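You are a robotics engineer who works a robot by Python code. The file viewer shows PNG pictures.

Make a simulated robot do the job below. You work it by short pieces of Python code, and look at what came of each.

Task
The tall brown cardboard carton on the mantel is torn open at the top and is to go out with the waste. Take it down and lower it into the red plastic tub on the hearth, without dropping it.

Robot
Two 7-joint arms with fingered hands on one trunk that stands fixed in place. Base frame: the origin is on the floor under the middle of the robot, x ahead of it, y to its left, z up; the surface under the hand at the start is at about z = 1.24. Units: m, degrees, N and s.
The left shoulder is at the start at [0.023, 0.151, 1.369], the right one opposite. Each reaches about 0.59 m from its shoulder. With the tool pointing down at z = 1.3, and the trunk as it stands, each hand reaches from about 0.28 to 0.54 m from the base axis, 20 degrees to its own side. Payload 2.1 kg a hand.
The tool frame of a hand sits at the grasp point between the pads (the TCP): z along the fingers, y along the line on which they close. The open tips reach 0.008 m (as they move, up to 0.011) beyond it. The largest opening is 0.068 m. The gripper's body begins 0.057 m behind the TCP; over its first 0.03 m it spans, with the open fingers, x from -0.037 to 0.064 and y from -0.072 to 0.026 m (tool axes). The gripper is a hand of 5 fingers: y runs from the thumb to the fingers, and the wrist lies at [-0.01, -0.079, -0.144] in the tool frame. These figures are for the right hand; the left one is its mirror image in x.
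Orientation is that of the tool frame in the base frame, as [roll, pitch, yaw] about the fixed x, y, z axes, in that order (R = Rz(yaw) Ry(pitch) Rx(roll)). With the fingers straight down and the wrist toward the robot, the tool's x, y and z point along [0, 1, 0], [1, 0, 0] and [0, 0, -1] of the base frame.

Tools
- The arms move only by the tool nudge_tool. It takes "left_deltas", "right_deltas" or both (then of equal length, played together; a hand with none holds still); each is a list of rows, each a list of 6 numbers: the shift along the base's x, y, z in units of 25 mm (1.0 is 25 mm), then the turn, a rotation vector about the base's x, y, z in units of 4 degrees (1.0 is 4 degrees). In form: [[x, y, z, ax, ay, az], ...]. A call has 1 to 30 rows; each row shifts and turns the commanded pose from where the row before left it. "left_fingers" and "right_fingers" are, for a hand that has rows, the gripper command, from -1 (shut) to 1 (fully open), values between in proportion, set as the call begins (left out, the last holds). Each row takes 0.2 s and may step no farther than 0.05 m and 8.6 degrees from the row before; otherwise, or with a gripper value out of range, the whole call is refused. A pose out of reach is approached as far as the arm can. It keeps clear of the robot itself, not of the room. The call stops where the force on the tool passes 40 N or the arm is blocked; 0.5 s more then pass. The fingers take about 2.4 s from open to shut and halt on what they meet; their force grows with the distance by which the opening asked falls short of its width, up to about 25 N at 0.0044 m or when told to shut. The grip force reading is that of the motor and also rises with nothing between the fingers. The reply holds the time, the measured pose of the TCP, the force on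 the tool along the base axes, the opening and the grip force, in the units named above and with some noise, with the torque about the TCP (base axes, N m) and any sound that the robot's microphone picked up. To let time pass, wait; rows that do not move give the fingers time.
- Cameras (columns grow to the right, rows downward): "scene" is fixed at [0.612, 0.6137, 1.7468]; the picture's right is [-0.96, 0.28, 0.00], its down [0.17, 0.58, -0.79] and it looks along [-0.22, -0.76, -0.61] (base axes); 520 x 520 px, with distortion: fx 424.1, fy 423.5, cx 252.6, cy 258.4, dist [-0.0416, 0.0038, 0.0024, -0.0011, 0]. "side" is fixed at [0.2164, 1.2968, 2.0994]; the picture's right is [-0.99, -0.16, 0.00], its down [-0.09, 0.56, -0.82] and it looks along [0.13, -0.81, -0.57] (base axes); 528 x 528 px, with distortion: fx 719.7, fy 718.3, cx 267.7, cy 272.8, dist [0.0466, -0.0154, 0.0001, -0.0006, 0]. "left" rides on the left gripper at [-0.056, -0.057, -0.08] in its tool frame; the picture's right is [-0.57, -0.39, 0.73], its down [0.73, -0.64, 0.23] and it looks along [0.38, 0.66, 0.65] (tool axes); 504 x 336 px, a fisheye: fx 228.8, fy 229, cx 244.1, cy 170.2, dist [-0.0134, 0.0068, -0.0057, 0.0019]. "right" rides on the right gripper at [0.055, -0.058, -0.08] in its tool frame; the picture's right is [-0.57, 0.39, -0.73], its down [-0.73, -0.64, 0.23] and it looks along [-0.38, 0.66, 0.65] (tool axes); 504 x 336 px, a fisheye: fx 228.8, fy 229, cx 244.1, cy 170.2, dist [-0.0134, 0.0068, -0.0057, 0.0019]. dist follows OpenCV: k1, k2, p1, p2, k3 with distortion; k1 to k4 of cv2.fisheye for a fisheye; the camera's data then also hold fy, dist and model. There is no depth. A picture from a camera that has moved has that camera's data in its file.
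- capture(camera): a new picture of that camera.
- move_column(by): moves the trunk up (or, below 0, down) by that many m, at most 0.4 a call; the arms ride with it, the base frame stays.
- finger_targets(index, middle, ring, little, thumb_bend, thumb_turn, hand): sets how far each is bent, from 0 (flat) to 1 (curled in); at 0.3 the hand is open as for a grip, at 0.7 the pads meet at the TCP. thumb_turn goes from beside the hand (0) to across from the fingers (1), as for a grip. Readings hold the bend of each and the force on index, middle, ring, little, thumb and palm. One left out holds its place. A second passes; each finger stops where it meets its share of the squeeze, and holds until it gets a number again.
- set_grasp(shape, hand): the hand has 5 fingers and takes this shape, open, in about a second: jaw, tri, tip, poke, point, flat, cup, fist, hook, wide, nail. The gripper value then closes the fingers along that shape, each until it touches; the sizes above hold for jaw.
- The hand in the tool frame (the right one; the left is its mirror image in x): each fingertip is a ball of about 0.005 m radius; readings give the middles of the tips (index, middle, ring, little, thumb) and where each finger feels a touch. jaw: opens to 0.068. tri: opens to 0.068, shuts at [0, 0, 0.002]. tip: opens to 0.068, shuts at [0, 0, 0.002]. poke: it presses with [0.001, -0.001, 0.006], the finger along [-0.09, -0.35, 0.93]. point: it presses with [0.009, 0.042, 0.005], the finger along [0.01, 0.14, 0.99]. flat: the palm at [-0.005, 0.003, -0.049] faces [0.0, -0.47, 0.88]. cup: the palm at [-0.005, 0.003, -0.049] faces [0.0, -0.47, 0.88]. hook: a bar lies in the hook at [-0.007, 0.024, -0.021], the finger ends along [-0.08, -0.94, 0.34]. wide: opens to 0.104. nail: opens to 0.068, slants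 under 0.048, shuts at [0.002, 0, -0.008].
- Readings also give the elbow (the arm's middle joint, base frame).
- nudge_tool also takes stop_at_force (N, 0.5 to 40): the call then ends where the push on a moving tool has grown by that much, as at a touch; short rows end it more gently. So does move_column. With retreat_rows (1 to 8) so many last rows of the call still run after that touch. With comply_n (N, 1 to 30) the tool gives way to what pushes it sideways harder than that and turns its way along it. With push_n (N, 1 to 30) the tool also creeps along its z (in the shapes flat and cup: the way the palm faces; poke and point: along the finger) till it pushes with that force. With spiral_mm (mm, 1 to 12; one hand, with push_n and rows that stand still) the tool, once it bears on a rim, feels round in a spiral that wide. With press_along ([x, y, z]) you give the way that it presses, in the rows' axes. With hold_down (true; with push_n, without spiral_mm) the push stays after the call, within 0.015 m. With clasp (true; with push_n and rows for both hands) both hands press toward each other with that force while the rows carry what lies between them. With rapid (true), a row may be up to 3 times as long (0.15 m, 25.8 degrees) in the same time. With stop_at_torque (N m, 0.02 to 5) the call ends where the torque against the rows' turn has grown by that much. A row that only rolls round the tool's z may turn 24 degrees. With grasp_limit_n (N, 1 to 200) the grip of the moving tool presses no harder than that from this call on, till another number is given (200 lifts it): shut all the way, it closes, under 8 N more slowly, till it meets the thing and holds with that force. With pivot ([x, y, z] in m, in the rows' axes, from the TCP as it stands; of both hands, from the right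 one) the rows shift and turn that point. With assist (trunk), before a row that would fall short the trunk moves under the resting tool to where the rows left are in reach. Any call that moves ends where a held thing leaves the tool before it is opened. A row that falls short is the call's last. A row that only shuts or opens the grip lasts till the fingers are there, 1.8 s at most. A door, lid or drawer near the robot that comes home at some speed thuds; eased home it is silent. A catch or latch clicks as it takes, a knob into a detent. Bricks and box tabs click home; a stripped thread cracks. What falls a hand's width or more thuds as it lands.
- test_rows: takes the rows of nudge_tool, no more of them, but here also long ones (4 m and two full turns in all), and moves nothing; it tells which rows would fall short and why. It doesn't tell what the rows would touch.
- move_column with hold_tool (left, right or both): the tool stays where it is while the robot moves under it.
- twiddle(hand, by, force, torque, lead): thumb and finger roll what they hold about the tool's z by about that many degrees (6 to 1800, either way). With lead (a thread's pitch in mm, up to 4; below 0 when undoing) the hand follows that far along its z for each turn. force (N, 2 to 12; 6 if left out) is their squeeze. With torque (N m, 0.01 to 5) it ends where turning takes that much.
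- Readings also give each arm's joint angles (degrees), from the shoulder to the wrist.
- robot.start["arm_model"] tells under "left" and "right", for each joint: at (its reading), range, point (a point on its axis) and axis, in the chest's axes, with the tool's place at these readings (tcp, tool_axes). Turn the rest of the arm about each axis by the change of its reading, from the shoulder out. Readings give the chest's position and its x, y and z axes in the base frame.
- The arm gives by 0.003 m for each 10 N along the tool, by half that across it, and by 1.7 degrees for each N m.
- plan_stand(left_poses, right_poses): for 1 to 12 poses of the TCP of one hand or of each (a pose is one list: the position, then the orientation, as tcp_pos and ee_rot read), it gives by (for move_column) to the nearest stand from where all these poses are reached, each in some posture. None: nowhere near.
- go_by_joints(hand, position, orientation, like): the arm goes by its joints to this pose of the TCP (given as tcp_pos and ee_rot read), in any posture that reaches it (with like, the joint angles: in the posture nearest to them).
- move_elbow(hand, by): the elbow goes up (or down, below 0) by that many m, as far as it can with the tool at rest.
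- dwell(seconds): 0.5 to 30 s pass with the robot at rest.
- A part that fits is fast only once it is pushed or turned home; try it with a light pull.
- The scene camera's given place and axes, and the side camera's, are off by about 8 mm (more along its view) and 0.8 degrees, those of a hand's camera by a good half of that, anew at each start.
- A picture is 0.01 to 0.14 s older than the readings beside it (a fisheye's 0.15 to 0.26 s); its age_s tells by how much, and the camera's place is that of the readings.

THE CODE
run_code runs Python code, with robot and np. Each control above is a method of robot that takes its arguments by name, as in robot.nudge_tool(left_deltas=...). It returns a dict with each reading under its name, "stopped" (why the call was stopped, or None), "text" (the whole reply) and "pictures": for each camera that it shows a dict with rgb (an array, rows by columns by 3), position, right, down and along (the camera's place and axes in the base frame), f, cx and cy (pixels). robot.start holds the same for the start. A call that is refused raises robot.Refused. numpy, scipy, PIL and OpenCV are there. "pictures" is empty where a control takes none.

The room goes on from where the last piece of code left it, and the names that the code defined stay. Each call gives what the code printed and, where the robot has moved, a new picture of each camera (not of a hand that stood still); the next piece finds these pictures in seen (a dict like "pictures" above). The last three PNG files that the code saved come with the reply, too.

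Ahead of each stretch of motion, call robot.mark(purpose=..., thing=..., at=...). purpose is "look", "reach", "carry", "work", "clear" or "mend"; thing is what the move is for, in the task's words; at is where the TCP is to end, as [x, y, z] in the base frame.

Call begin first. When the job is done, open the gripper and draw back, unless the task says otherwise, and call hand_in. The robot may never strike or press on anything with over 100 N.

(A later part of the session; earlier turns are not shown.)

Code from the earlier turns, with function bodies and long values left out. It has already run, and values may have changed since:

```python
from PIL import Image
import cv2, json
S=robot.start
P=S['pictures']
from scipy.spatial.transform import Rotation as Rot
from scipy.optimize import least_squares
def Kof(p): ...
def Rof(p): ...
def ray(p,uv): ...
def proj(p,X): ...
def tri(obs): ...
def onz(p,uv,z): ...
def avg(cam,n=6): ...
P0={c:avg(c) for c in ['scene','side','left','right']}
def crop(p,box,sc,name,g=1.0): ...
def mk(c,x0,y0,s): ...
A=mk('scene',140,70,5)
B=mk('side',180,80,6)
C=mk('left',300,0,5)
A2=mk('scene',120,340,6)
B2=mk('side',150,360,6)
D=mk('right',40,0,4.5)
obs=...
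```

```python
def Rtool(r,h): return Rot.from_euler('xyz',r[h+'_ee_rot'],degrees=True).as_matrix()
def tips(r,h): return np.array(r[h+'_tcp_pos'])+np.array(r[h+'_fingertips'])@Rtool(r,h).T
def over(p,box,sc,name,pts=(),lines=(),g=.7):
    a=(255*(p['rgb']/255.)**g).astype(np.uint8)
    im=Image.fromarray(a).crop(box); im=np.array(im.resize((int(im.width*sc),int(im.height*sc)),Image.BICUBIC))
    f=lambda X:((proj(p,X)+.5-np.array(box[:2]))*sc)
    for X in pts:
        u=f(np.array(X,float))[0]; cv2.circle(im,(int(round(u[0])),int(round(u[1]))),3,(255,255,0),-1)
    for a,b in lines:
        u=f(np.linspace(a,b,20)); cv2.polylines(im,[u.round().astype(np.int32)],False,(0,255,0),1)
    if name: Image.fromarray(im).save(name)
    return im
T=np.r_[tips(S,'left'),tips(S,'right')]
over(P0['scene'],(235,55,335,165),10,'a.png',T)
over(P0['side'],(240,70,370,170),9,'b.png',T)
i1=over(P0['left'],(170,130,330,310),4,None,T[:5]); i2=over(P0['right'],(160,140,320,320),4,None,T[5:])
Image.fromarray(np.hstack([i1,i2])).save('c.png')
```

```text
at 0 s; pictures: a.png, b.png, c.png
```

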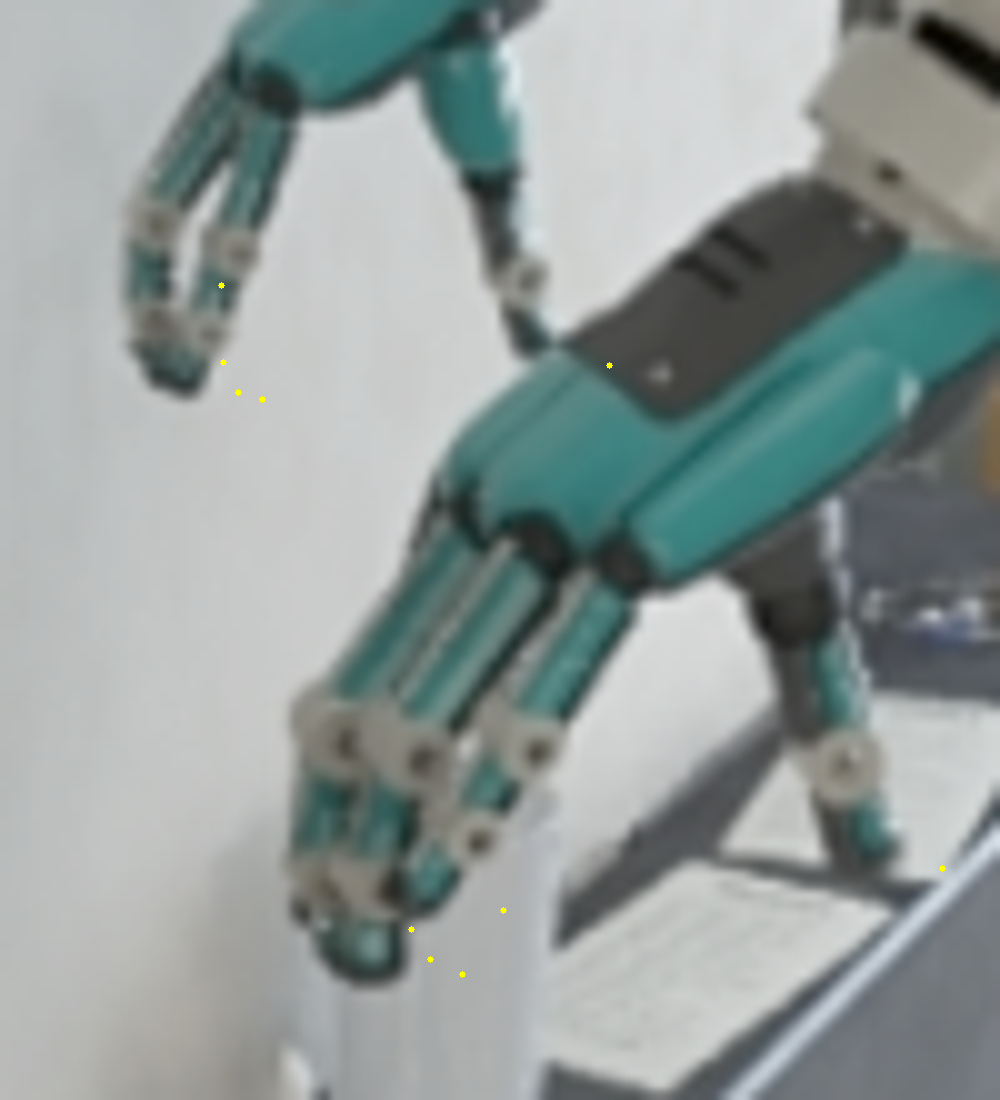

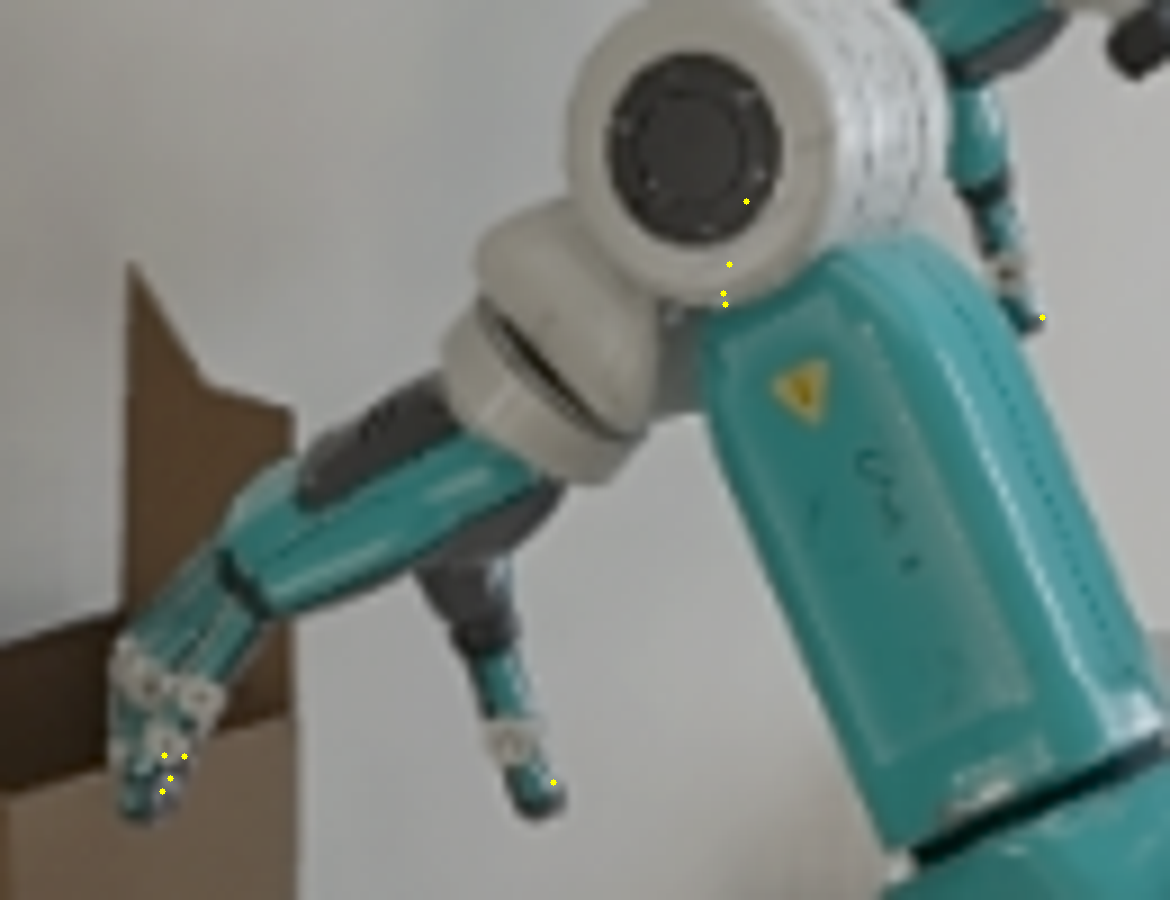

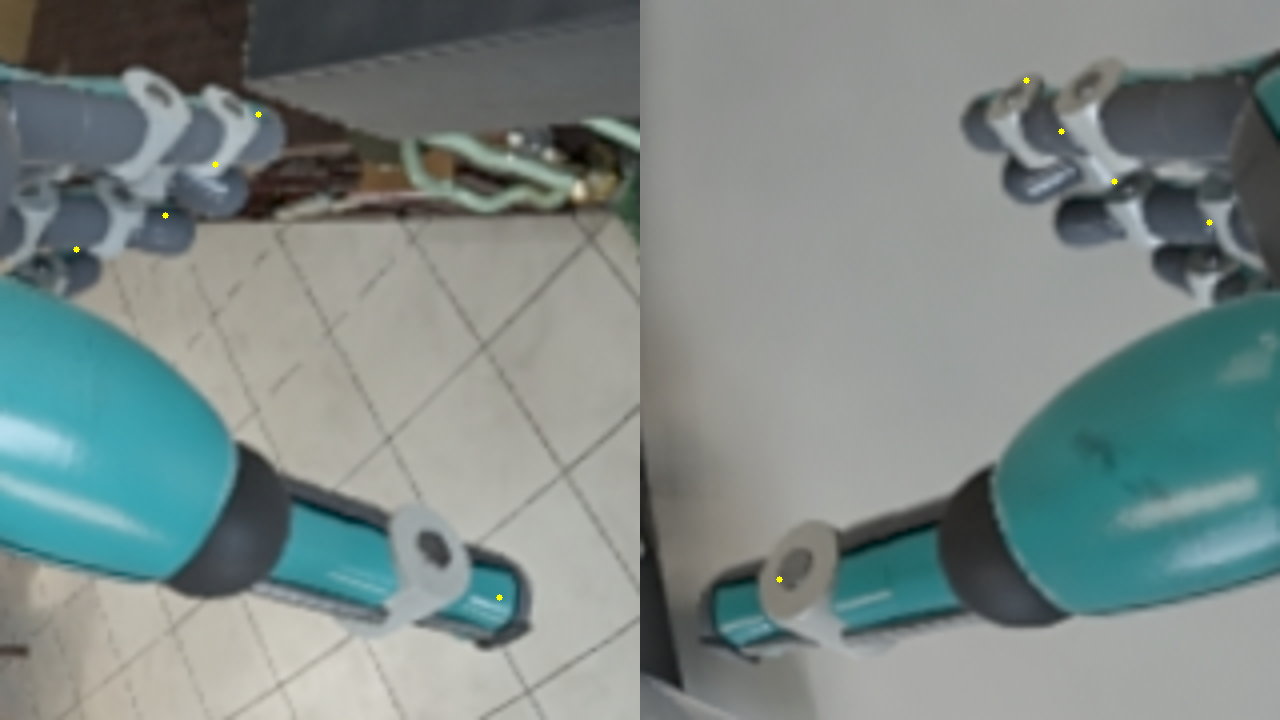

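```python
A3=mk('scene',235,55,10);B3=mk('side',240,70,9);C3=mk('left',170,130,4);D3=mk('right',0,140,4)
A4=mk('scene',0,0,2.2);B4=mk('side',0,0,2.2);C4=mk('left',140,100,3.5)
nomR=np.array([[0.004,0.038,0.002],[-0.007,0.039,0.003],[-0.018,0.039,0],[-0.028,0.038,-0.013],[0,-0.039,0.001]]);nomL=nomR*[-1,1,1]
TL=np.array(S['left_tcp_pos'])+nomL@Rtool(S,'left').T; TR=np.array(S['right_tcp_pos'])+nomR@Rtool(S,'right').T
known=[(TL[4],A3(865,845)),(TL[3],A3(424,886)),(TL[2],A3(375,953)),(TR[0],A3(185,376)),(TR[4],A3(533,338)),
(TL[4],B3(538,797)),(TL[2],B3(143,806)),(TR[4],B3(1027,319)),
(TL[0],C3(257,133)),(TL[1],C3(222,190)),(TL[2],C3(170,233)),(TL[3],C3(80,272)),(TL[4],C3(495,602)),
(TR[0],D3(990,124)),(TR[1],D3(1028,178)),(TR[2],D3(1080,222)),(TR[3],D3(1174,262)),(TR[4],D3(740,613))]
obs.pop('tile1',None)
obs['mcorner']=[A4(100,942),B4(153,673),C4(322,174)]
obs['wcorner']=[A4(104,771),B4(198,586),C4(412,35)]
obs['mcornerb']=[A4(167,1063),B4(176,802)]
obs['cup']=[A(122,1005),B(113,957),C(250,497)]
obs['pap2'].append(B4(773,925))
obs['env'].append(B4(318,1044))
obs['env2']=[B4(351,1103),C(376,897)]
obs['slot2']=[A(853,632)]; obs.pop('slot2')
obs['tile2']=[A4(502,1061),C4(920,434)]
def adj(p,x):
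    q=dict(p); R=Rot.from_rotvec(x[3:]).as_matrix(); q['position']=p['position']+x[:3]
    for k in['right','down','along']: q[k]=R@p[k]
    return q
print(tri([(P0[c],uv) for c,uv in obs['tile2']]), onz(P0['scene'],obs['tile2'][0][1],0),[onz(P0['left'],C4(*u)[1],0) for u in[(920,434),(817,309),(706,423),(1150,440)]])
obs.pop('tile2')
cams=['scene','side','left','right']; names=list(obs)
X0=np.array([tri([(P0[c],uv) for c,uv in obs[n]])[0] for n in names])
def res(v):
    Q={c:adj(P0[c],v[6*i:6*i+6]) for i,c in enumerate(cams)}; X=dict(zip(names,v[25:].reshape(-1,3))); r=[]
    for i,c in enumerate(cams):
        s=1 if i<2 else .6
        r+=list(v[6*i:6*i+3]/(.007*s))+list(v[6*i+3:6*i+6]/(np.radians(.6)*s))
    for n in names:
        for c,uv in obs[n]: r+=list((proj(Q[c],X[n])[0]-uv)/(1.5 if n[:3] in('tub','bal','cup','gre') else .5))
    for Y,(c,uv) in known: r+=list((proj(Q[c],Y)[0]-uv)/(.8 if c in cams[:2] else 2.5))
    for n in['FLb','FRb','BLb','tick','tick2','tick3','tick4','wcorner']: r.append((X[n][2]-v[24])/.001)
    r.append((v[24]-1.24)/.005)
    r+=[(X['FLt'][2]-X['FRt'][2])/.001,(X['FLt'][2]-X['BRt'][2])/.001]+list((X['FLt']-X['FLb'])[:2]/.001)+list((X['FRt']-X['FRb'])[:2]/.001)
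    r+=[(X['pap'][2]-X['pap2'][2])/.002,(X['env'][2]-X['env2'][2])/.002]+[(X['tubFL'][2]-X[k][2])/.003 for k in['tubFR','tubBL','tubBR']]
    return np.array(r)
sol=least_squares(res,np.r_[np.zeros(24),1.24,X0.ravel()],loss='soft_l1',x_scale=.01)
v=sol.x; CE={c:v[6*i:6*i+6] for i,c in enumerate(cams)}; Q={c:adj(P0[c],CE[c]) for c in cams}; X=dict(zip(names,v[25:].reshape(-1,3)))
print(sol.cost,v[24])
for c in cams: print(c,CE[c][:3],np.degrees(CE[c][3:]))
for n in names: print(n,X[n],[np.round(proj(Q[c],X[n])[0]-uv,1) for c,uv in obs[n]])
```

```text
(array([0.4856, 0.1079, 0.5985]), [array([17.7,  1.5]), array([ -4.1, -10.3])]) [ 0.4867 -0.1809  0.    ] [array([0.5055, 0.1688, 0.    ]), array([0.8404, 0.1593, 0.    ]), array([0.8397, 0.4924, 0.    ]), array([ 0.1632, -0.1533,  0.    ])]
24.94471134293222 1.243514620467413
scene [-0.0027  0.0012 -0.001 ] [ 0.1147 -0.1621 -0.8414]
side [0.0005 0.0006 0.0026] [-0.0046  0.0382 -0.1298]
left [-0.0006 -0.0043  0.0048] [-0.0036  0.5862 -0.2373]
right [0.0047 0.0022 0.0064] [ 0.0209 -0.2344  0.0866]
FLb [ 0.4901 -0.0373  1.2428] [array([ 0.3, -0.2]), array([-0.2, -0.1]), array([ 0.1, -0.3])]
FRb [ 0.4318 -0.0953  1.2437] [array([-0.2,  0.2]), array([-0.1, -0.1]), array([0. , 0.1]), array([ 0.1, -0.1])]
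BLb [ 0.5417 -0.0876  1.2433] [array([0.2, 0.4]), array([-0.1, -1.1])]
FLt [ 0.49   -0.0382  1.4417] [array([-0.3,  0.2]), array([0.1, 0.1]), array([-0. ,  0.2])]
FRt [ 0.4331 -0.095   1.4412] [array([0.2, 0.3]), array([ 0.1, -0.2]), array([ 0.2, -0.1]), array([ 0.1, -0.1])]
BRt [ 0.4835 -0.1467  1.4408] [array([-0.3, -0.3]), array([ 0.3, -0.1]), array([-0.1, -0.1])]
flapB [ 0.4795 -0.1375  1.5326] [array([-0.1, -0.2]), array([0.1, 0.3])]
flapF [ 0.434  -0.0976  1.5148] [array([-0.1, -0.2]), array([0. , 0.2])]
flapM [ 0.4586 -0.1172  1.5119] [array([-0.1, -0.4]), array([0.1, 0.6])]
LflapB [ 0.5399 -0.0847  1.4673] [array([-0. , -0.1]), array([0. , 0.1])]
LflapM [ 0.504  -0.0494  1.4586] [array([-0., -0.]), array([0., 0.])]
LflapF [ 0.5011 -0.0484  1.4419] [array([0. , 0.1]), array([-0. , -0.1])]
tick [ 0.417  -0.116   1.2433] [array([ 1.2, -0. ]), array([-0.9, -0.2]), array([-0.1, -0.1]), array([-0. ,  0.1])]
tick2 [ 0.3186 -0.2291  1.2435] [array([0.3, 0.2]), array([ 0.1, -0.2]), array([ 0.2, -0.1])]
tick3 [ 0.3713 -0.275   1.2436] [array([-0.1, -0.2]), array([-0.1,  0.2]), array([-0. ,  0.1])]
tick4 [ 0.47   -0.1616  1.2436] [array([-0.2, -0.2]), array([-0.2,  0.1])]
slot [ 0.4308 -0.0777  1.1855] [array([ 0.1, -0. ]), array([-0.,  0.]), array([0. , 0.1]), array([ 0.1, -0. ])]
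ball [0.7029 0.0359 0.4475] [array([ 0.1, -0.2]), array([-0.5, -0. ]), array([0.5, 0.5])]
env [ 0.7868 -0.001   0.4369] [array([-0.2, -0.1]), array([-0.1,  0.4]), array([ 0.1, -0.1])]
pap [ 0.3621 -0.4841  0.4044] [array([-0.2,  0.1]), array([0.2, 0. ])]
pap2 [ 0.2128 -0.3391  0.4042] [array([-0.3,  0.3]), array([-0.1,  0.2]), array([ 0.3, -0.4])]
scr1 [ 0.6842 -0.1525  0.5931] [array([ 0.1, -0.1]), array([-0.1,  0.1])]
scr2 [ 0.5717 -0.2654  0.5923] [array([-0.,  0.]), array([ 0., -0.])]
scr3 [ 0.5011 -0.3325  0.5962] [array([ 0., -0.]), array([-0.,  0.])]
tubBR [ 0.5122 -0.2751  0.5471] [array([-0.9, -0.2]), array([0.6, 0.5])]
tubFR [ 0.3609 -0.1264  0.5468] [array([0.2, 0.5]), array([-0.1, -0.2]), array([ 0.2, -1.1]), array([-0.8,  0.1])]
tubFL [0.5764 0.0873 0.5468] [array([ 0.5, -0.3]), array([-0.3, -0. ]), array([-0.5,  0.1]), array([ 0.2, -0.1])]
tubBL [ 0.7242 -0.0602  0.5467] [array([ 0.2, -0.2]), array([-0.3,  0.1])]
tubBRb [ 0.5056 -0.2485  0.4071] [array([ 0.3, -0.4]), array([-0.5,  0.2]), array([0.3, 0.1])]
green [ 1.0208  0.4307 -0.0112] [array([0.1, 0.1]), array([ 0.2, -0. ])]
mcorner [0.7825 0.2501 1.2383] [array([ 0. , -0.4]), array([-0.6,  0.1]), array([0.2, 0.8])]
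wcorner [0.7873 0.12   1.2445] [array([-0. ,  0.7]), array([ 0.2, -0.1]), array([ 0.3, -0.4])]
mcornerb [0.7825 0.2525 1.0867] [array([ 0.1, -0. ]), array([-0.1,  0. ])]
cup [ 0.5895 -0.0255  1.2412] [array([0.2, 0. ]), array([-0.2, -0. ]), array([ 0. , -0.1])]
env2 [0.7174 0.0825 0.4373] [array([0.1, 0.2]), array([-0.1, -0.4])]
at 0 s; pictures: none, as the robot has not moved
```

```python
nv=np.array([1,-1,0])/2**.5; tv=np.array([1,1,0])/2**.5; zv=np.array([0,0,1.])
W=lambda n,t,z:n*nv+t*tv+z*zv
NT=lambda X:np.array([np.dot(X,nv),np.dot(X,tv),X[2]])
for n in names: print(n,NT(X[n]))
def T3(*o): 
    Y,e=tri([(Q[c],uv) for c,uv in o]); return NT(Y),e
print('nail tip',T3(A(517,966),B(571,1052),C(678,713),D(195,529)))
print('nail root',T3(A(473,960),B(536,1035),C(671,661),D(236,537)))
def onn(o,n):
    p,d=ray(Q[o[0]],o[1]); return NT(p+d*(n-p@nv)/(d@nv))
print('nail2',onn(A(853,632),.36))
print('wall edge',T3(A4(0,545),B4(150,290)), onn(B4(103,0),.472),onn(A4(0,545),.472))
print('teeth',[onn(B4(530,675),n) for n in(.4,.45,.5)], 'knob',onn(B4(485,729),.57),'keys',onn(B4(435,790),.58))
g=W(.374,.289,1.413); print(g)
for poses in ([list(g)+[180,0,45]],[list(g)+[180,0,45],list(g+[0,0,.07])+[180,0,45]],[list(W(.41,.27,.578))+[180,0,45]],[list(W(.41,.27,.578))+[180,0,60]],[list(W(.41,.30,.578))+[180,0,60]]):
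    print(robot.plan_stand(right_poses=poses)['text'])
```

```text
FLb [0.373  0.3202 1.2428]
FRb [0.3727 0.2379 1.2437]
BLb [0.445  0.3211 1.2433]
FLt [0.3735 0.3194 1.4417]
FRt [0.3735 0.239  1.4412]
BRt [0.4456 0.2382 1.4408]
flapB [0.4363 0.2418 1.5326]
flapF [0.3759 0.2379 1.5148]
flapM [0.4072 0.2415 1.5119]
LflapB [0.4417 0.3219 1.4673]
LflapM [0.3913 0.3215 1.4586]
LflapF [0.3885 0.3201 1.4419]
tick [0.3769 0.2128 1.2433]
tick2 [0.3873 0.0632 1.2435]
tick3 [0.457  0.0681 1.2436]
tick4 [0.4466 0.2181 1.2436]
slot [0.3596 0.2497 1.1855]
ball [0.4716 0.5224 0.4475]
env [0.557  0.5557 0.4369]
pap [ 0.5983 -0.0862  0.4044]
pap2 [ 0.3903 -0.0893  0.4042]
scr1 [0.5917 0.376  0.5931]
scr2 [0.5919 0.2166 0.5923]
scr3 [0.5894 0.1192 0.5962]
tubBR [0.5567 0.1676 0.5471]
tubFR [0.3446 0.1658 0.5468]
tubFL [0.3459 0.4693 0.5468]
tubBL [0.5547 0.4695 0.5467]
tubBRb [0.5332 0.1818 0.4071]
green [ 0.4173  1.0263 -0.0112]
mcorner [0.3764 0.7301 1.2383]
wcorner [0.4719 0.6415 1.2445]
mcornerb [0.3748 0.7318 1.0867]
cup [0.4348 0.3988 1.2412]
env2 [0.4489 0.5657 0.4373]
nail tip (array([0.3496, 0.2491, 1.1869]), [array([-0.1,  0.1]), array([-0.3, -0.1]), array([ 0.3, -0. ]), array([-0.4,  0.1])])
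nail root (array([0.3698, 0.25  , 1.1838]), [array([ 0.3, -0.1]), array([0.1, 0. ]), array([-0.3,  0.2]), array([0.4, 0.1])])
nail2 [ 0.36   -0.1703  1.1392]
wall edge (array([0.0698, 0.8051, 1.7129]), [array([  82.4, -117.3]), array([-17.6,  15.9])]) [0.472  0.6356 1.7817] [0.472  0.6425 1.4405]
teeth [array([0.4   , 0.3132, 1.034 ]), array([0.45  , 0.2807, 0.9881]), array([0.5   , 0.2482, 0.9422])] knob [0.57   0.2725 0.8232] keys [0.58   0.3446 0.751 ]
[ 0.4688 -0.0601  1.413 ]
by: None
by: None
by: -0.6
by: -0.6
by: -0.6
at 0 s; pictures: scene, side
```

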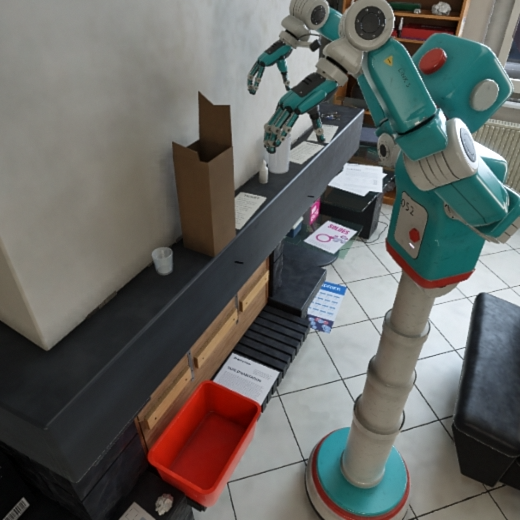

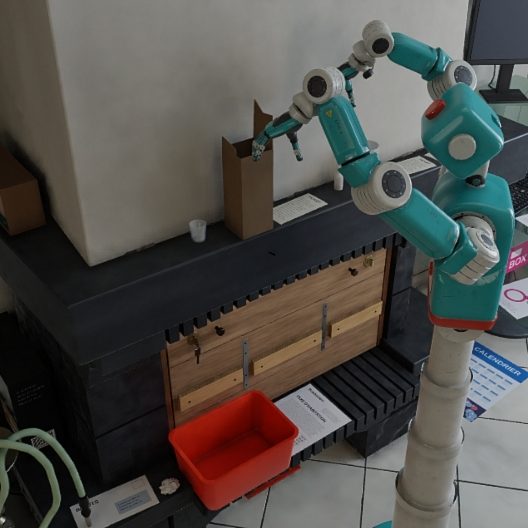

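```python
AM=S['arm_model']
def fk(h,q):
    m=AM[h]; R=np.eye(3); t=np.zeros(3); pts=[]
    for i in range(7):
        p=np.array(m['point'][i]); a=np.array(m['axis'][i]); a=a/np.linalg.norm(a)
        pts.append(R@p+t)
        Ri=Rot.from_rotvec(a*np.radians(q[i]-m['at'][i])).as_matrix()
        t=t+R@(p-Ri@p); R=R@Ri
    return R@np.array(m['tcp'])+t, R@np.array(m['tool_axes']).T, np.array(pts)
CH=np.array(S['chest position']); CA=np.array(S['chest axes']).T
for h in['left','right']:
    p,R,pts=fk(h,S[h+'_joint angles']); print(CH+CA@p,S[h+'_tcp_pos'],Rot.from_matrix(CA@R).as_euler('xyz',degrees=True))
    print(np.linalg.norm(pts[3]-pts[1]),np.linalg.norm(pts[5]-pts[3]))
    for e in[2,10,20,30,40]:
        q=list(AM[h]['at']); q[3]=e; pts=fk(h,q)[2]; print(e,np.linalg.norm(pts[5]-pts[1]))
def Rg(yaw,tilt=0,side=0):
    # yaw as in ee_rot; tilt>0: fingers lean away from the wrist side; side: about tool y
    return (Rot.from_euler('xyz',[180,0,yaw],degrees=True)*Rot.from_euler('y',side,degrees=True)*Rot.from_euler('x',-tilt,degrees=True)).as_matrix()
eul=lambda R:list(Rot.from_matrix(R).as_euler('xyz',degrees=True))
print(Rg(45,10,0),Rg(45,0,10))
for h,t in(('right',.289),('left',.270)):
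  for tilt,side in[(0,0),(5,0),(10,0),(0,5),(0,10),(0,15),(0,20),(5,10)]:
    R=Rg(45,tilt,side); g=W(.374,t,1.415); w=g+R@np.array([-.01 if h=='right' else .01,-.079,-.144])
    print(h,tilt,side,w,np.linalg.norm(w[:2]-[.023,-.151 if h=='right' else .151]).round(3),robot.plan_stand(**{h+'_poses':[list(g)+eul(R)]})['text'])
```

```text
[0.3856 0.1017 1.5207] [0.3915, 0.0986, 1.5197] [179.8507  -0.0738  90.0288]
0.21982825319216912 0.20316003616173056
2 0.42075736464699875
10 0.42275808871968185
20 0.42236695566879023
30 0.4187663856756462
40 0.41198391281411467
[ 0.3071 -0.2343  1.4948] [0.3126, -0.2357, 1.4933] [179.7858  -0.122   89.9753]
0.21983580260409671 0.20316075205996414
2 0.420754334014444
10 0.4227627337884286
20 0.4223811628752546
30 0.4187900507107116
40 0.41201685913233793
[[ 0.7071  0.6964  0.1228]
 [ 0.7071 -0.6964 -0.1228]
 [ 0.      0.1736 -0.9848]] [[ 0.6964  0.7071  0.1228]
 [ 0.6964 -0.7071  0.1228]
 [ 0.1736  0.     -0.9848]]
right 0 0 [ 0.4059 -0.0113  1.559 ] 0.408 by: None
right 5 0 [ 0.3972 -0.0027  1.5516] 0.403 by: None
right 10 0 [0.389  0.0055 1.5431] 0.398 by: 0.2
right 0 5 [ 0.397  -0.0202  1.5576] 0.396 by: 0.2
right 0 10 [ 0.3883 -0.0289  1.5551] 0.385 by: 0.2
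right 0 15 [ 0.3798 -0.0374  1.5515] 0.374 by: 0.2
right 0 20 [ 0.3715 -0.0457  1.5469] 0.364 by: 0.2
right 5 10 [ 0.3806 -0.0193  1.5478] 0.381 by: 0.2
left 0 0 [ 0.4066 -0.0106  1.559 ] 0.416 by: None
left 5 0 [ 0.3979 -0.0019  1.5516] 0.405 by: None
left 10 0 [0.3898 0.0062 1.5431] 0.394 by: 0.2
left 0 5 [ 0.3977 -0.0195  1.5593] 0.412 by: None
left 0 10 [ 0.3888 -0.0284  1.5585] 0.407 by: None
left 0 15 [ 0.38   -0.0372  1.5567] 0.404 by: None
left 0 20 [ 0.3713 -0.0459  1.5537] 0.4 by: None
left 5 10 [ 0.381  -0.0188  1.5512] 0.396 by: 0.2
at 0 s; pictures: scene, side
```

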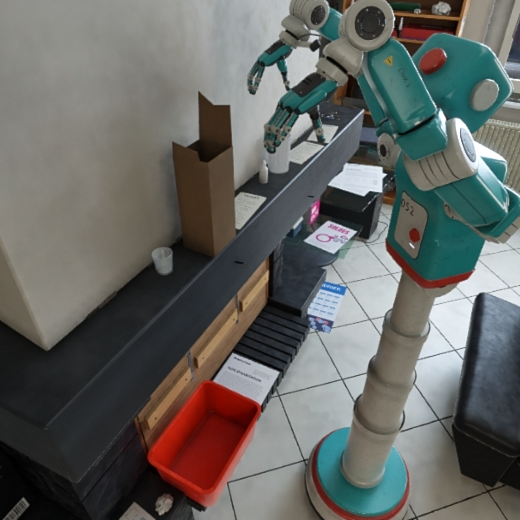

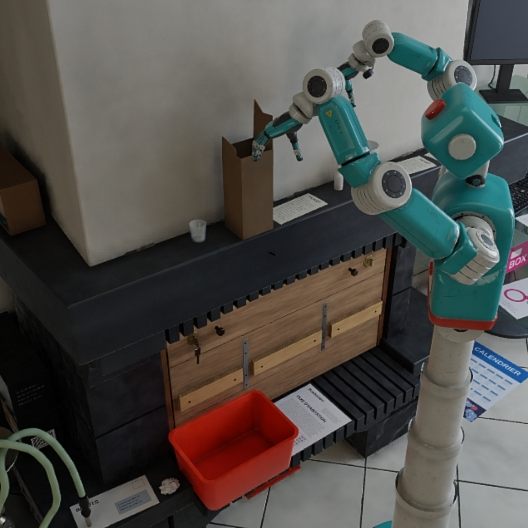

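```python
OFF={'left':np.array([.0059,-.0031,-.001]),'right':np.array([.0055,-.0014,-.0015])}
def fkw(h,q,dz=0):
    p,R,pts=fk(h,q); c=CH+[0,0,dz]
    return c+CA@p+OFF[h]*.5,CA@R,c+pts@CA.T+OFF[h]*.5
def ik(h,g,R,dz,q0,w=1e-5):
    rg=np.array(AM[h]['range'])
    def f(q):
        p,Rr,_=fkw(h,q,dz); return np.r_[p-g,.2*Rot.from_matrix(Rr@R.T).as_rotvec(),w*(q-q0)]
    s=least_squares(f,np.clip(q0,rg[:,0]+2.1,rg[:,1]-2.1),bounds=(rg[:,0]+2,rg[:,1]-2))
    return s.x,np.linalg.norm(s.fun[:6])
rng=np.random.default_rng(0)
qs=np.array(S['right_joint angles'])
def pathinfo(h,qa,qb,dz):
    out=[]
    for s in np.linspace(0,1,21):
        p,R,pts=fkw(h,qa+(qb-qa)*s,dz); out.append(np.r_[NT(p),(p+R@[0,.045,0])@nv,NT(pts[5]),NT(pts[3])])
    return np.array(out)
g=W(.374,.297,1.47); R=Rg(45,3,7); sols=[]
for i in range(60):
    rg=np.array(AM['right']['range']); q,e=ik('right',g,R,.22,rng.uniform(rg[:,0],rg[:,1]),2e-6)
    if e<.001: sols.append(q)
for q in sorted(sols,key=lambda q:q[2]):
    o=pathinfo('right',qs,q,.22); d=o[-1,:3]-o[0,:3]; d/=np.linalg.norm(d); dev=np.linalg.norm(np.cross(o[:,:3]-o[0,:3],d),axis=1).max()
    print(q.round(0),'maxn',o[:,[0,3,4]].max(0).round(3),'minz',o[:,2].min().round(3),'dev',dev.round(3))
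for h in['left','right']:
  for n,t,yaw in[(.39,.24,55),(.40,.25,55),(.41,.26,60),(.42,.28,60),(.42,.30,75)]:
    print(h,n,t,yaw,[robot.plan_stand(**{h+'_poses':[list(W(n,t,.578))+eul(Rg(yaw,tl,7))]})['text'] for tl in(3,10)])
```

```text
[ 117.   -6. -145.   56.  104.  -61.  103.] maxn [0.487 0.527 0.495] minz 1.383 dev 0.232
[ 117.   -6. -145.   56.  -76.   61.  -77.] maxn [0.643 0.663 0.495] minz 1.427 dev 0.351
[ 115.   -3. -138.   56.   97.  -65.  104.] maxn [0.489 0.529 0.496] minz 1.387 dev 0.235
[ 113.   -2. -134.   56.  -87.   67.  -76.] maxn [0.65  0.668 0.497] minz 1.433 dev 0.346
[ 113.   -1. -133.   56.  -88.   68.  -76.] maxn [0.65  0.668 0.497] minz 1.433 dev 0.345
[ 112.   -0. -130.   56.   89.  -69.  104.] maxn [0.491 0.531 0.497] minz 1.39 dev 0.241
[ 109.    2. -122.   56.   81.  -74.  103.] maxn [0.494 0.534 0.497] minz 1.391 dev 0.247
[ 108.    2. -121.   56. -100.   75.  -77.] maxn [0.654 0.669 0.497] minz 1.437 dev 0.337
[ 108.    2. -120.   56.   80.  -75.  103.] maxn [0.494 0.534 0.498] minz 1.391 dev 0.248
[ 107.    3. -119.   56. -102.   76.  -77.] maxn [0.654 0.669 0.498] minz 1.438 dev 0.336
[ 105.    4. -114.   56. -106.   78.  -77.] maxn [0.654 0.669 0.498] minz 1.438 dev 0.333
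[ 103.    5. -110.   56.   70.  -80.  102.] maxn [0.497 0.537 0.499] minz 1.391 dev 0.255
[ 102.    5. -108.   56.   68.  -81.  101.] maxn [0.498 0.537 0.499] minz 1.391 dev 0.256
[ 100.    6. -102.   56. -117.   84.  -80.] maxn [0.653 0.667 0.499] minz 1.439 dev 0.323
[ 95.   6. -92.  56.  54. -88.  97.] maxn [0.502 0.542 0.5  ] minz 1.389 dev 0.269
[  88.    6.  -77.   56. -140.   94.  -88.] maxn [0.648 0.66  0.5  ] minz 1.437 dev 0.305
[ 85.   5. -71.  56.  33. -96.  89.] maxn [0.51  0.55  0.501] minz 1.383 dev 0.286
[  81.    3.  -63.   56. -154.   98.  -94.] maxn [0.644 0.656 0.501] minz 1.434 dev 0.297
[  74.   -2.  -46.   56.    8. -101.   77.] maxn [0.522 0.564 0.501] minz 1.373 dev 0.308
[  69.   -9.  -29.   56.  -12. -100.   67.] maxn [0.535 0.577 0.501] minz 1.365 dev 0.325
[  68.  -11.  -24.   56.  -16. -100.   65.] maxn [0.538 0.581 0.501] minz 1.363 dev 0.328
[ 67. -13. -19.  56. -22. -99.  62.] maxn [0.543 0.586 0.501] minz 1.361 dev 0.333
[ 65. -18. -10.  56. -32. -96.  57.] maxn [0.551 0.594 0.5  ] minz 1.358 dev 0.34
[ 65. -18.  -9.  56. -33. -96.  57.] maxn [0.552 0.595 0.5  ] minz 1.358 dev 0.341
[ 65. -19.  -8.  56. -34. -96.  56.] maxn [0.553 0.596 0.5  ] minz 1.357 dev 0.342
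[  65.  -21.   -5.   56.  143.   95. -125.] maxn [0.661 0.679 0.5  ] minz 1.444 dev 0.331
[  65.  -21.   -5.   56.  142.   95. -125.] maxn [0.661 0.679 0.5  ] minz 1.444 dev 0.331
[ 65. -21.  -4.  56. -38. -95.  55.] maxn [0.556 0.6   0.5  ] minz 1.356 dev 0.345
left 0.39 0.24 55 ['by: -0.6', 'by: -0.6']
left 0.4 0.25 55 ['by: -0.6', 'by: -0.6']
left 0.41 0.26 60 ['by: -0.6', 'by: -0.6']
left 0.42 0.28 60 ['by: -0.6', 'by: -0.6']
left 0.42 0.3 75 ['by: -0.6', 'by: -0.6']
right 0.39 0.24 55 ['by: -0.5', 'by: -0.5']
right 0.4 0.25 55 ['by: -0.6', 'by: -0.5']
right 0.41 0.26 60 ['by: -0.6', 'by: -0.6']
right 0.42 0.28 60 ['by: -0.6', 'by: -0.6']
right 0.42 0.3 75 ['by: -0.6', 'by: -0.6']
at 0 s; pictures: scene, side
```

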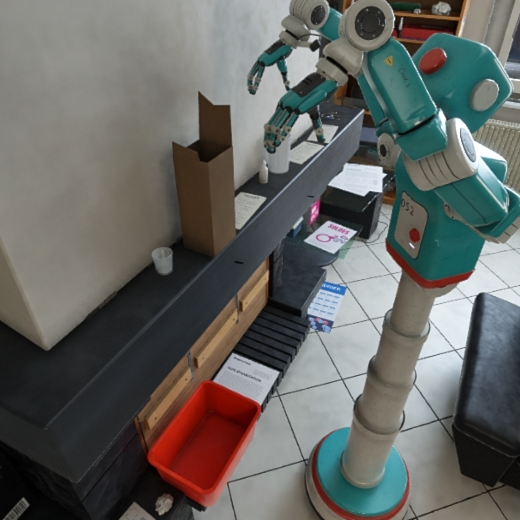

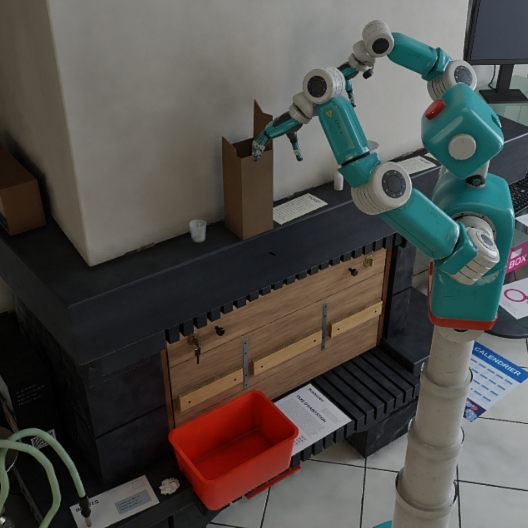

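```python
import time
t0=time.time()
def maxreach(zw):
    lo,hi=.30,.80; by=None
    R=Rg(90,30,0)
    for i in range(7):
        m=(lo+hi)/2; w=np.array([m,.151,zw]); g=w-R@np.array([.01,-.079,-.144])
        r=robot.plan_stand(left_poses=[list(g)+eul(R)])
        if r['by'] is None: hi=m
        else: lo=m; by=r['by']
    return lo,by
for zw in[1.57,1.07,.97,.87,.77,.7]: print(zw,maxreach(zw),round(time.time()-t0))
```

```text
1.57 (0.42109375000000004, 0.2) 1
1.07 (0.44453125000000004, -0.3) 2
0.97 (0.46015625000000004, -0.5) 3
0.87 (0.47968750000000004, -0.6) 4
0.77 (0.49140625000000004, -0.6) 5
0.7 (0.48750000000000004, -0.6) 6
at 0 s; pictures: scene, side
```

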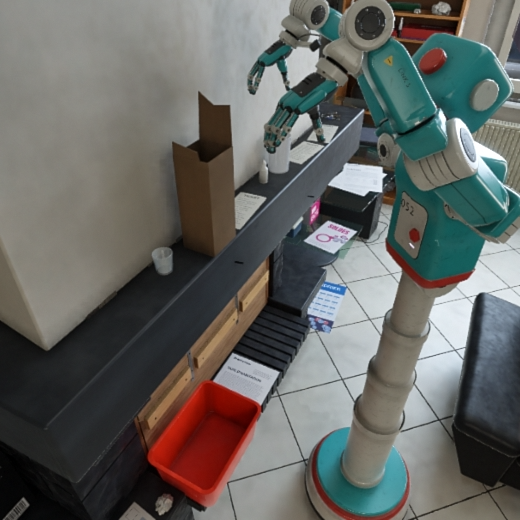

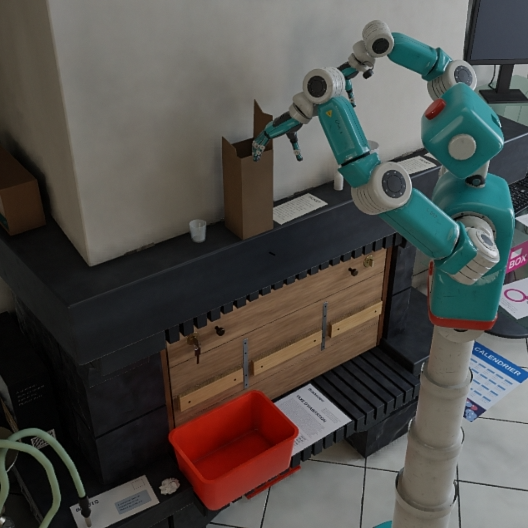

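```python
for zw in[1.66,1.52,1.47,1.42,1.37,1.27,1.17]: print(zw,maxreach(zw))
def rows(p0,R0,p1,R1,n):
    d=(np.array(p1)-p0)/.025/n; a=np.degrees(Rot.from_matrix(R1@R0.T).as_rotvec())/4/n
    return [list(map(float,np.r_[d,a]))]*n
pL=np.array(S['left_tcp_pos']);RL=Rtool(S,'left');pR=np.array(S['right_tcp_pos']);RR=Rtool(S,'right')
for tilt,side in[(0,0),(5,0),(5,5),(8,5)]:
    R=Rg(45,tilt,side); a=W(.374,.268,1.47-.17); b=W(.374,.268,1.415-.17)
    print(tilt,side,robot.test_rows(left_deltas=rows(pL,RL,a,R,12)+rows(a,R,b,R,3))['text'])
```

```text
1.66 (0.40937500000000004, 0.2)
1.52 (0.41718750000000004, 0.1)
1.47 (0.42109375000000004, 0.1)
1.42 (0.42109375000000004, 0.0)
1.37 (0.42109375000000004, 0.0)
1.27 (0.42890625000000004, -0.1)
1.17 (0.43281250000000004, -0.2)
0 0 every row is in reach
left fingertips at the last pose, as now bent (base frame): [[0.476, -0.102, 1.242], [0.484, -0.095, 1.241], [0.492, -0.087, 1.244], [0.497, -0.079, 1.256], [0.424, -0.045, 1.243]]
5 0 every row is in reach
left fingertips at the last pose, as now bent (base frame): [[0.476, -0.102, 1.245], [0.484, -0.095, 1.244], [0.492, -0.087, 1.247], [0.497, -0.078, 1.259], [0.424, -0.045, 1.239]]
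5 5 every row is in reach
left fingertips at the last pose, as now bent (base frame): [[0.475, -0.102, 1.245], [0.484, -0.095, 1.245], [0.491, -0.088, 1.249], [0.496, -0.079, 1.262], [0.424, -0.045, 1.239]]
8 5 every row is in reach
left fingertips at the last pose, as now bent (base frame): [[0.475, -0.102, 1.247], [0.484, -0.095, 1.247], [0.491, -0.088, 1.251], [0.495, -0.079, 1.263], [0.425, -0.045, 1.237]]
at 0 s; pictures: scene, side
```

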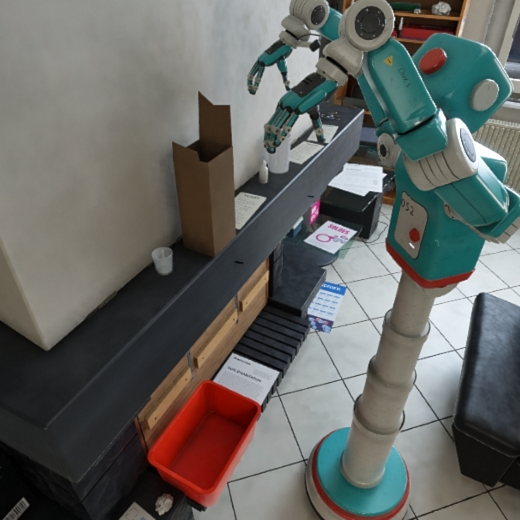

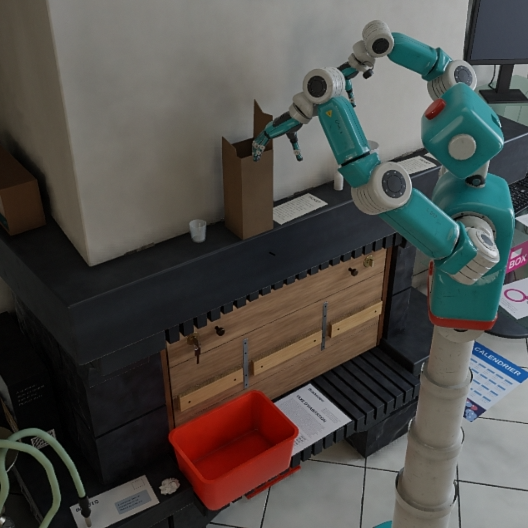

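```python
f=lambda *o:tri([(Q[c],uv) for c,uv in o])
print('ear',f(A4(1065,207),B4(1016,323)),'eye',f(A4(948,132),B4(955,237)),'hip',f(A4(965,628),B4(1012,718)))
def unbow(p,R,beta,L=.33):
    hip=np.array([0,0,1.369-L]); Rb=Rot.from_euler('y',beta,degrees=True).as_matrix()
    p=np.array(p)-[0,0,L*(1-np.cos(np.radians(beta)))]
    return hip+Rb.T@(p-hip),Rb.T@R
for tp,yaw in[((.23,-.14,1.49),130),((.26,-.10,1.49),125),((.26,-.10,1.44),125),((.23,-.13,1.42),130),((.28,-.07,1.46),120)]:
    R=Rg(yaw); tp=np.array(tp); p2,R2=unbow(tp,R,13)
    print(tp,yaw,NT(tp),robot.test_rows(right_deltas=rows(pR,RR,tp,R,8)+rows(tp,R,p2,R2,8))['text'].split('\n')[0])
    q=qs.copy()
    for (pa,Ra,pb,Rb) in[(pR,RR,tp,R),(tp,R,p2,R2)]:
        for s in np.linspace(.1,1,10):
            q,e=ik('right',pa+(pb-pa)*s,Rot.from_rotvec(s*Rot.from_matrix(Rb@Ra.T).as_rotvec()).as_matrix()@Ra,0,q,1e-4)
        pts=fkw('right',q)[2]; print('   ',q.round(),round(e,4),'elbow',pts[3],NT(pts[3])[0].round(3),'wrist',pts[5],NT(pts[5])[0].round(3))
```

```text
ear (array([0.0669, 0.0769, 1.5533]), [array([0.1, 0.5]), array([ 0.1, -0.5])]) eye (array([ 0.1181, -0.0036,  1.5898]), [array([ 0. , -0.1]), array([0.1, 0.1])]) hip (array([0.0066, 0.0562, 1.1285]), [array([ 0.2, -1.7]), array([-0.7,  1.7])])
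[ 0.23 -0.14  1.49] 130 [0.2616 0.0636 1.49  ] every row is in reach
    [ -1. 129.  51. 100. 142. -81.   4.] 0.0 elbow [ 0.0457 -0.3068  1.5215] 0.249 wrist [ 0.1757 -0.1985  1.6339] 0.265
    [ 22. 122.  59. 109. 146. -90.  16.] 0.0 elbow [-0.0116 -0.3239  1.4984] 0.221 wrist [ 0.0393 -0.1985  1.65  ] 0.168
[ 0.26 -0.1   1.49] 125 [0.2546 0.1131 1.49  ] every row is in reach
    [ -7. 140.  53.  96. 141. -74.  11.] 0.0 elbow [ 0.0658 -0.2759  1.5441] 0.242 wrist [ 0.2008 -0.1536  1.6339] 0.251
    [ 16. 132.  60. 107. 144. -81.  22.] 0.0 elbow [-0.0054 -0.2969  1.5294] 0.206 wrist [ 0.0638 -0.1536  1.6556] 0.154
[ 0.26 -0.1   1.44] 125 [0.2546 0.1131 1.44  ] every row is in reach
    [ -7. 134.  50. 112. 135. -64.  17.] 0.0 elbow [ 0.0643 -0.294   1.5301] 0.253 wrist [ 0.2008 -0.1536  1.5839] 0.251
    [ 17. 126.  57. 123. 138. -73.  28.] 0.0 elbow [-0.0013 -0.3156  1.511 ] 0.222 wrist [ 0.075  -0.1536  1.6069] 0.162
[ 0.23 -0.13  1.42] 130 [0.2546 0.0707 1.42  ] every row is in reach
    [ -0. 121.  45. 121. 133. -68.  12.] 0.0 elbow [ 0.0448 -0.3283  1.4962] 0.264 wrist [ 0.1757 -0.1885  1.5639] 0.258
    [ 24. 112.  55. 132. 139. -80.  25.] 0.0 elbow [-0.0005 -0.3459  1.4659] 0.244 wrist [ 0.0551 -0.1885  1.5818] 0.172
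[ 0.28 -0.07  1.46] 120 [0.2475 0.1485 1.46  ] right hand would fall short: row 16 (row 16: the arm would meet the robot's body; short by 0.008 m and 1.0 degrees; the last pose is in reach with the trunk moved by -0.05 m; with assist the robot looks for a place from which the rows are in reach)
    [-11. 145.  53. 101. 136. -64.  22.] 0.0 elbow [ 0.0801 -0.2594  1.5511] 0.24 wrist [ 0.2164 -0.1182  1.6039] 0.237
    [ 12. 138.  60. 114. 139. -71.  33.] 0.0 elbow [ 0.0028 -0.282   1.5429] 0.201 wrist [ 0.0857 -0.1182  1.6299] 0.144
at 0 s; pictures: scene, side
```

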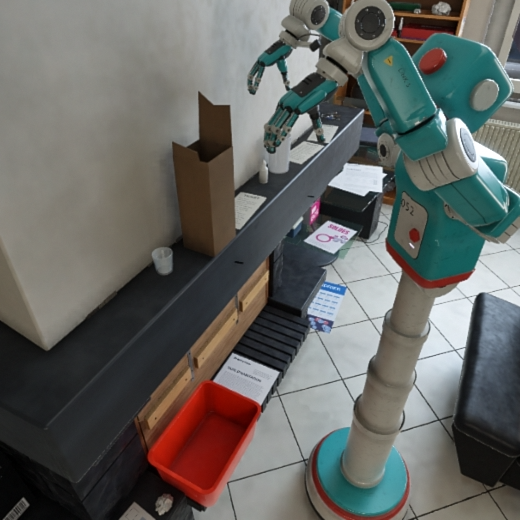

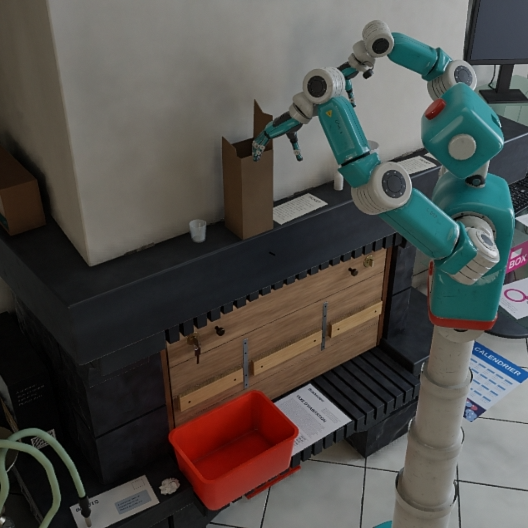

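```python
def show(r,hs=('left','right')):
    print('stopped',r['stopped'],'t',r['time_s'],'chest',r.get('chest position'),r.get('trunk travel left (down, up)'), 'bow',np.degrees(np.arcsin(r['chest axes'][2][0])).round(1))
    for h in hs:
        print(h,r[h+'_tcp_pos'],'nt',NT(r[h+'_tcp_pos']),r[h+'_ee_rot'],'F',r[h+'_force'],'T',r[h+'_torque'],'w',r[h+'_width'],r[h+'_grip_force'],r[h+'_finger forces'],'\n   q',r[h+'_joint angles'],'elbow nt',NT(r[h+'_elbow']))
GR=W(.374,.269,1.413); RG=Rg(45,4,0)
robot.mark(purpose='reach',thing='tall brown cardboard carton',at=list(map(float,GR)))
r=robot.move_column(by=.18,hold_tool='left'); show(r)
pL=np.array(r['left_tcp_pos']);RL=Rtool(r,'left');pR=np.array(r['right_tcp_pos']);RR=Rtool(r,'right')
PRE=W(.374,.269,1.468); PARK=np.array([.205,-.155,pR[2]]); RP=Rg(130)
lr=rows(pL,RL,PRE,RG,12); rr=rows(pR,RR,PARK,RP,12)
print(robot.test_rows(left_deltas=lr+rows(PRE,RG,GR,RG,4),right_deltas=rr+[[0]*6]*4)['text'])
p2,R2=unbow(PARK-[0,0,.18],RP,18,.24); p2=p2+[0,0,.18]
print(robot.test_rows(right_deltas=rr+rows(PARK,RP,p2,R2,8))['text'])
```

```text
stopped None t 3.1 chest [0.0056, -0.0015, 1.5498] [-0.787, 0.116] bow 0.3
left [0.3906, 0.0998, 1.5172] nt [0.2056 0.3468 1.5172] [-179.8, -0.1, 90.1] F [-0.4, 0.0, 0.6] T [0.01, -0.04, 0.0] w 0.0677 0.0 [0.1, 0.1, 0.1, 0.1, 0.1, 0.1] 
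   q [85.2, 32.7, -53.1, 99.5, 56.9, -104.6, 51.1] elbow nt [-0.0275  0.3318  1.5494]
right [0.3134, -0.2367, 1.6723] nt [0.389  0.0542 1.6723] [-179.9, -0.1, 90.0] F [-0.4, -0.1, 0.4] T [0.01, -0.03, 0.0] w 0.0675 0.1 [0.0, 0.1, 0.1, 0.1, 0.0, 0.1] 
   q [-8.0, 134.9, 40.1, 81.1, 122.2, -81.9, 20.1] elbow nt [ 0.2505 -0.1636  1.7075]
every row is in reach
left fingertips at the last pose, as now bent (base frame): [[0.477, -0.102, 1.415], [0.485, -0.095, 1.414], [0.493, -0.087, 1.417], [0.498, -0.078, 1.429], [0.425, -0.045, 1.411]]
right fingertips at the last pose, as now bent (base frame): [[0.23, -0.126, 1.671], [0.238, -0.134, 1.67], [0.245, -0.142, 1.674], [0.249, -0.151, 1.686], [0.173, -0.179, 1.672]]
every row is in reach
right fingertips at the last pose, as now bent (base frame): [[0.111, -0.126, 1.714], [0.118, -0.134, 1.716], [0.124, -0.142, 1.721], [0.125, -0.151, 1.734], [0.057, -0.179, 1.698]]
at 3 s; pictures: scene, right, side
```

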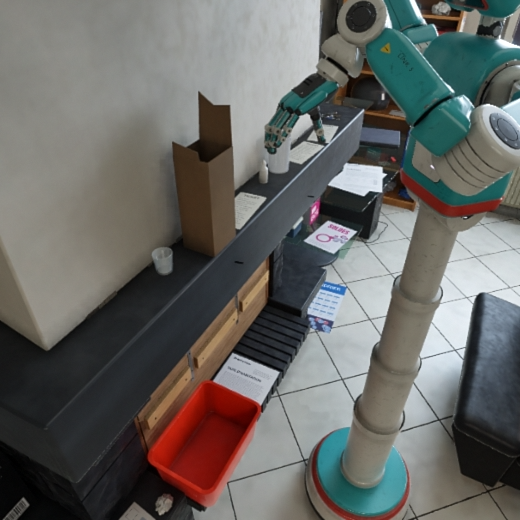

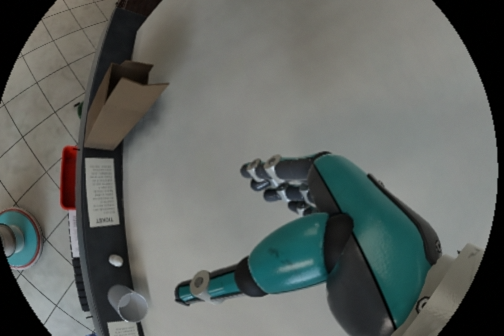

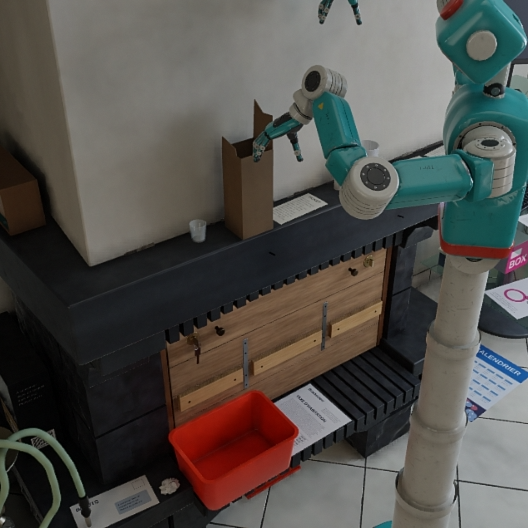

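```python
def srows(p0,R0,p1,R1,n):
    w=np.sin(np.pi*(np.arange(n)+.5)/n)**.6; w/=w.sum(); b=np.array(rows(p0,R0,p1,R1,1)[0])
    return [list(map(float,b*k)) for k in w]
r=robot.nudge_tool(left_deltas=srows(pL,RL,PRE,RG,12),right_deltas=srows(pR,RR,PARK,RP,12),left_fingers=0.15); show(r)
print(r['left_fingertips']); print([NT(x) for x in tips(r,'left')])
R0L=Rtool(S,'left');R0R=Rtool(S,'right')
def cal(c,r,n=3):
    p=avg(c,n); x=CE[c].copy()
    if c in('left','right'):
        M=Rtool(r,c)@Rtool(S,c).T; x=np.r_[M@x[:3],M@x[3:]]
    return adj(p,x)
def boxl(n0,n1,t0,t1,z0,z1):
    c=[(n0,t0),(n0,t1),(n1,t1),(n1,t0)]; L=[]
    for i in range(4):
        a,b=c[i],c[(i+1)%4]; L+=[(W(*a,z0),W(*b,z0)),(W(*a,z1),W(*b,z1)),(W(*a,z0),W(*a,z1))]
    return L
BX=boxl(.373,.4453,.2382,.3205,1.2435,1.4413)
Q1={c:cal(c,r) for c in['scene','side','left']}
over(Q1['scene'],(140,40,320,270),4.5,'a.png',tips(r,'left'));over(Q1['side'],(190,50,370,250),5,'b.png',tips(r,'left'));over(Q1['left'],(120,0,504,336),3,'c.png',tips(r,'left'),BX);
```

```text
stopped None t 6.7 chest [0.0054, -0.0019, 1.5498] [-0.787, 0.116] bow 0.3
left [0.4554, -0.0737, 1.4698] nt [0.3741 0.2699 1.4698] [176.0, 0.0, 45.1] F [0.0, -0.1, 0.3] T [0.02, -0.01, 0.0] w 0.0392 0.0 [0.0, 0.1, 0.0, 0.0, 0.0, 0.1] 
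   q [88.0, -3.7, -60.4, 44.1, 67.3, -67.4, -1.6] elbow nt [0.0868 0.2502 1.5503]
right [0.203, -0.154, 1.6742] nt [0.2524 0.0346 1.6742] [179.9, 0.2, 130.1] F [0.5, -1.0, -0.5] T [0.01, 0.01, -0.02] w 0.0675 0.0 [0.0, 0.0, 0.1, 0.0, 0.0, 0.0] 
   q [2.4, 124.3, 54.5, 103.1, 141.8, -86.5, 7.8] elbow nt [ 0.2476 -0.205   1.6879]
[[-0.0038, 0.0233, 0.0033], [0.007, 0.0238, 0.0023], [0.0183, 0.025, 0.0004], [0.0289, 0.0253, -0.0092], [0.0004, -0.0252, 0.0013]]
[array([0.3976, 0.2661, 1.4681]), array([0.398 , 0.2769, 1.4692]), array([0.3991, 0.2882, 1.4711]), array([0.3987, 0.2988, 1.4807]), array([0.3491, 0.2703, 1.4667])]
at 7 s; pictures: scene, right, left, side, a.png, b.png, c.png
```

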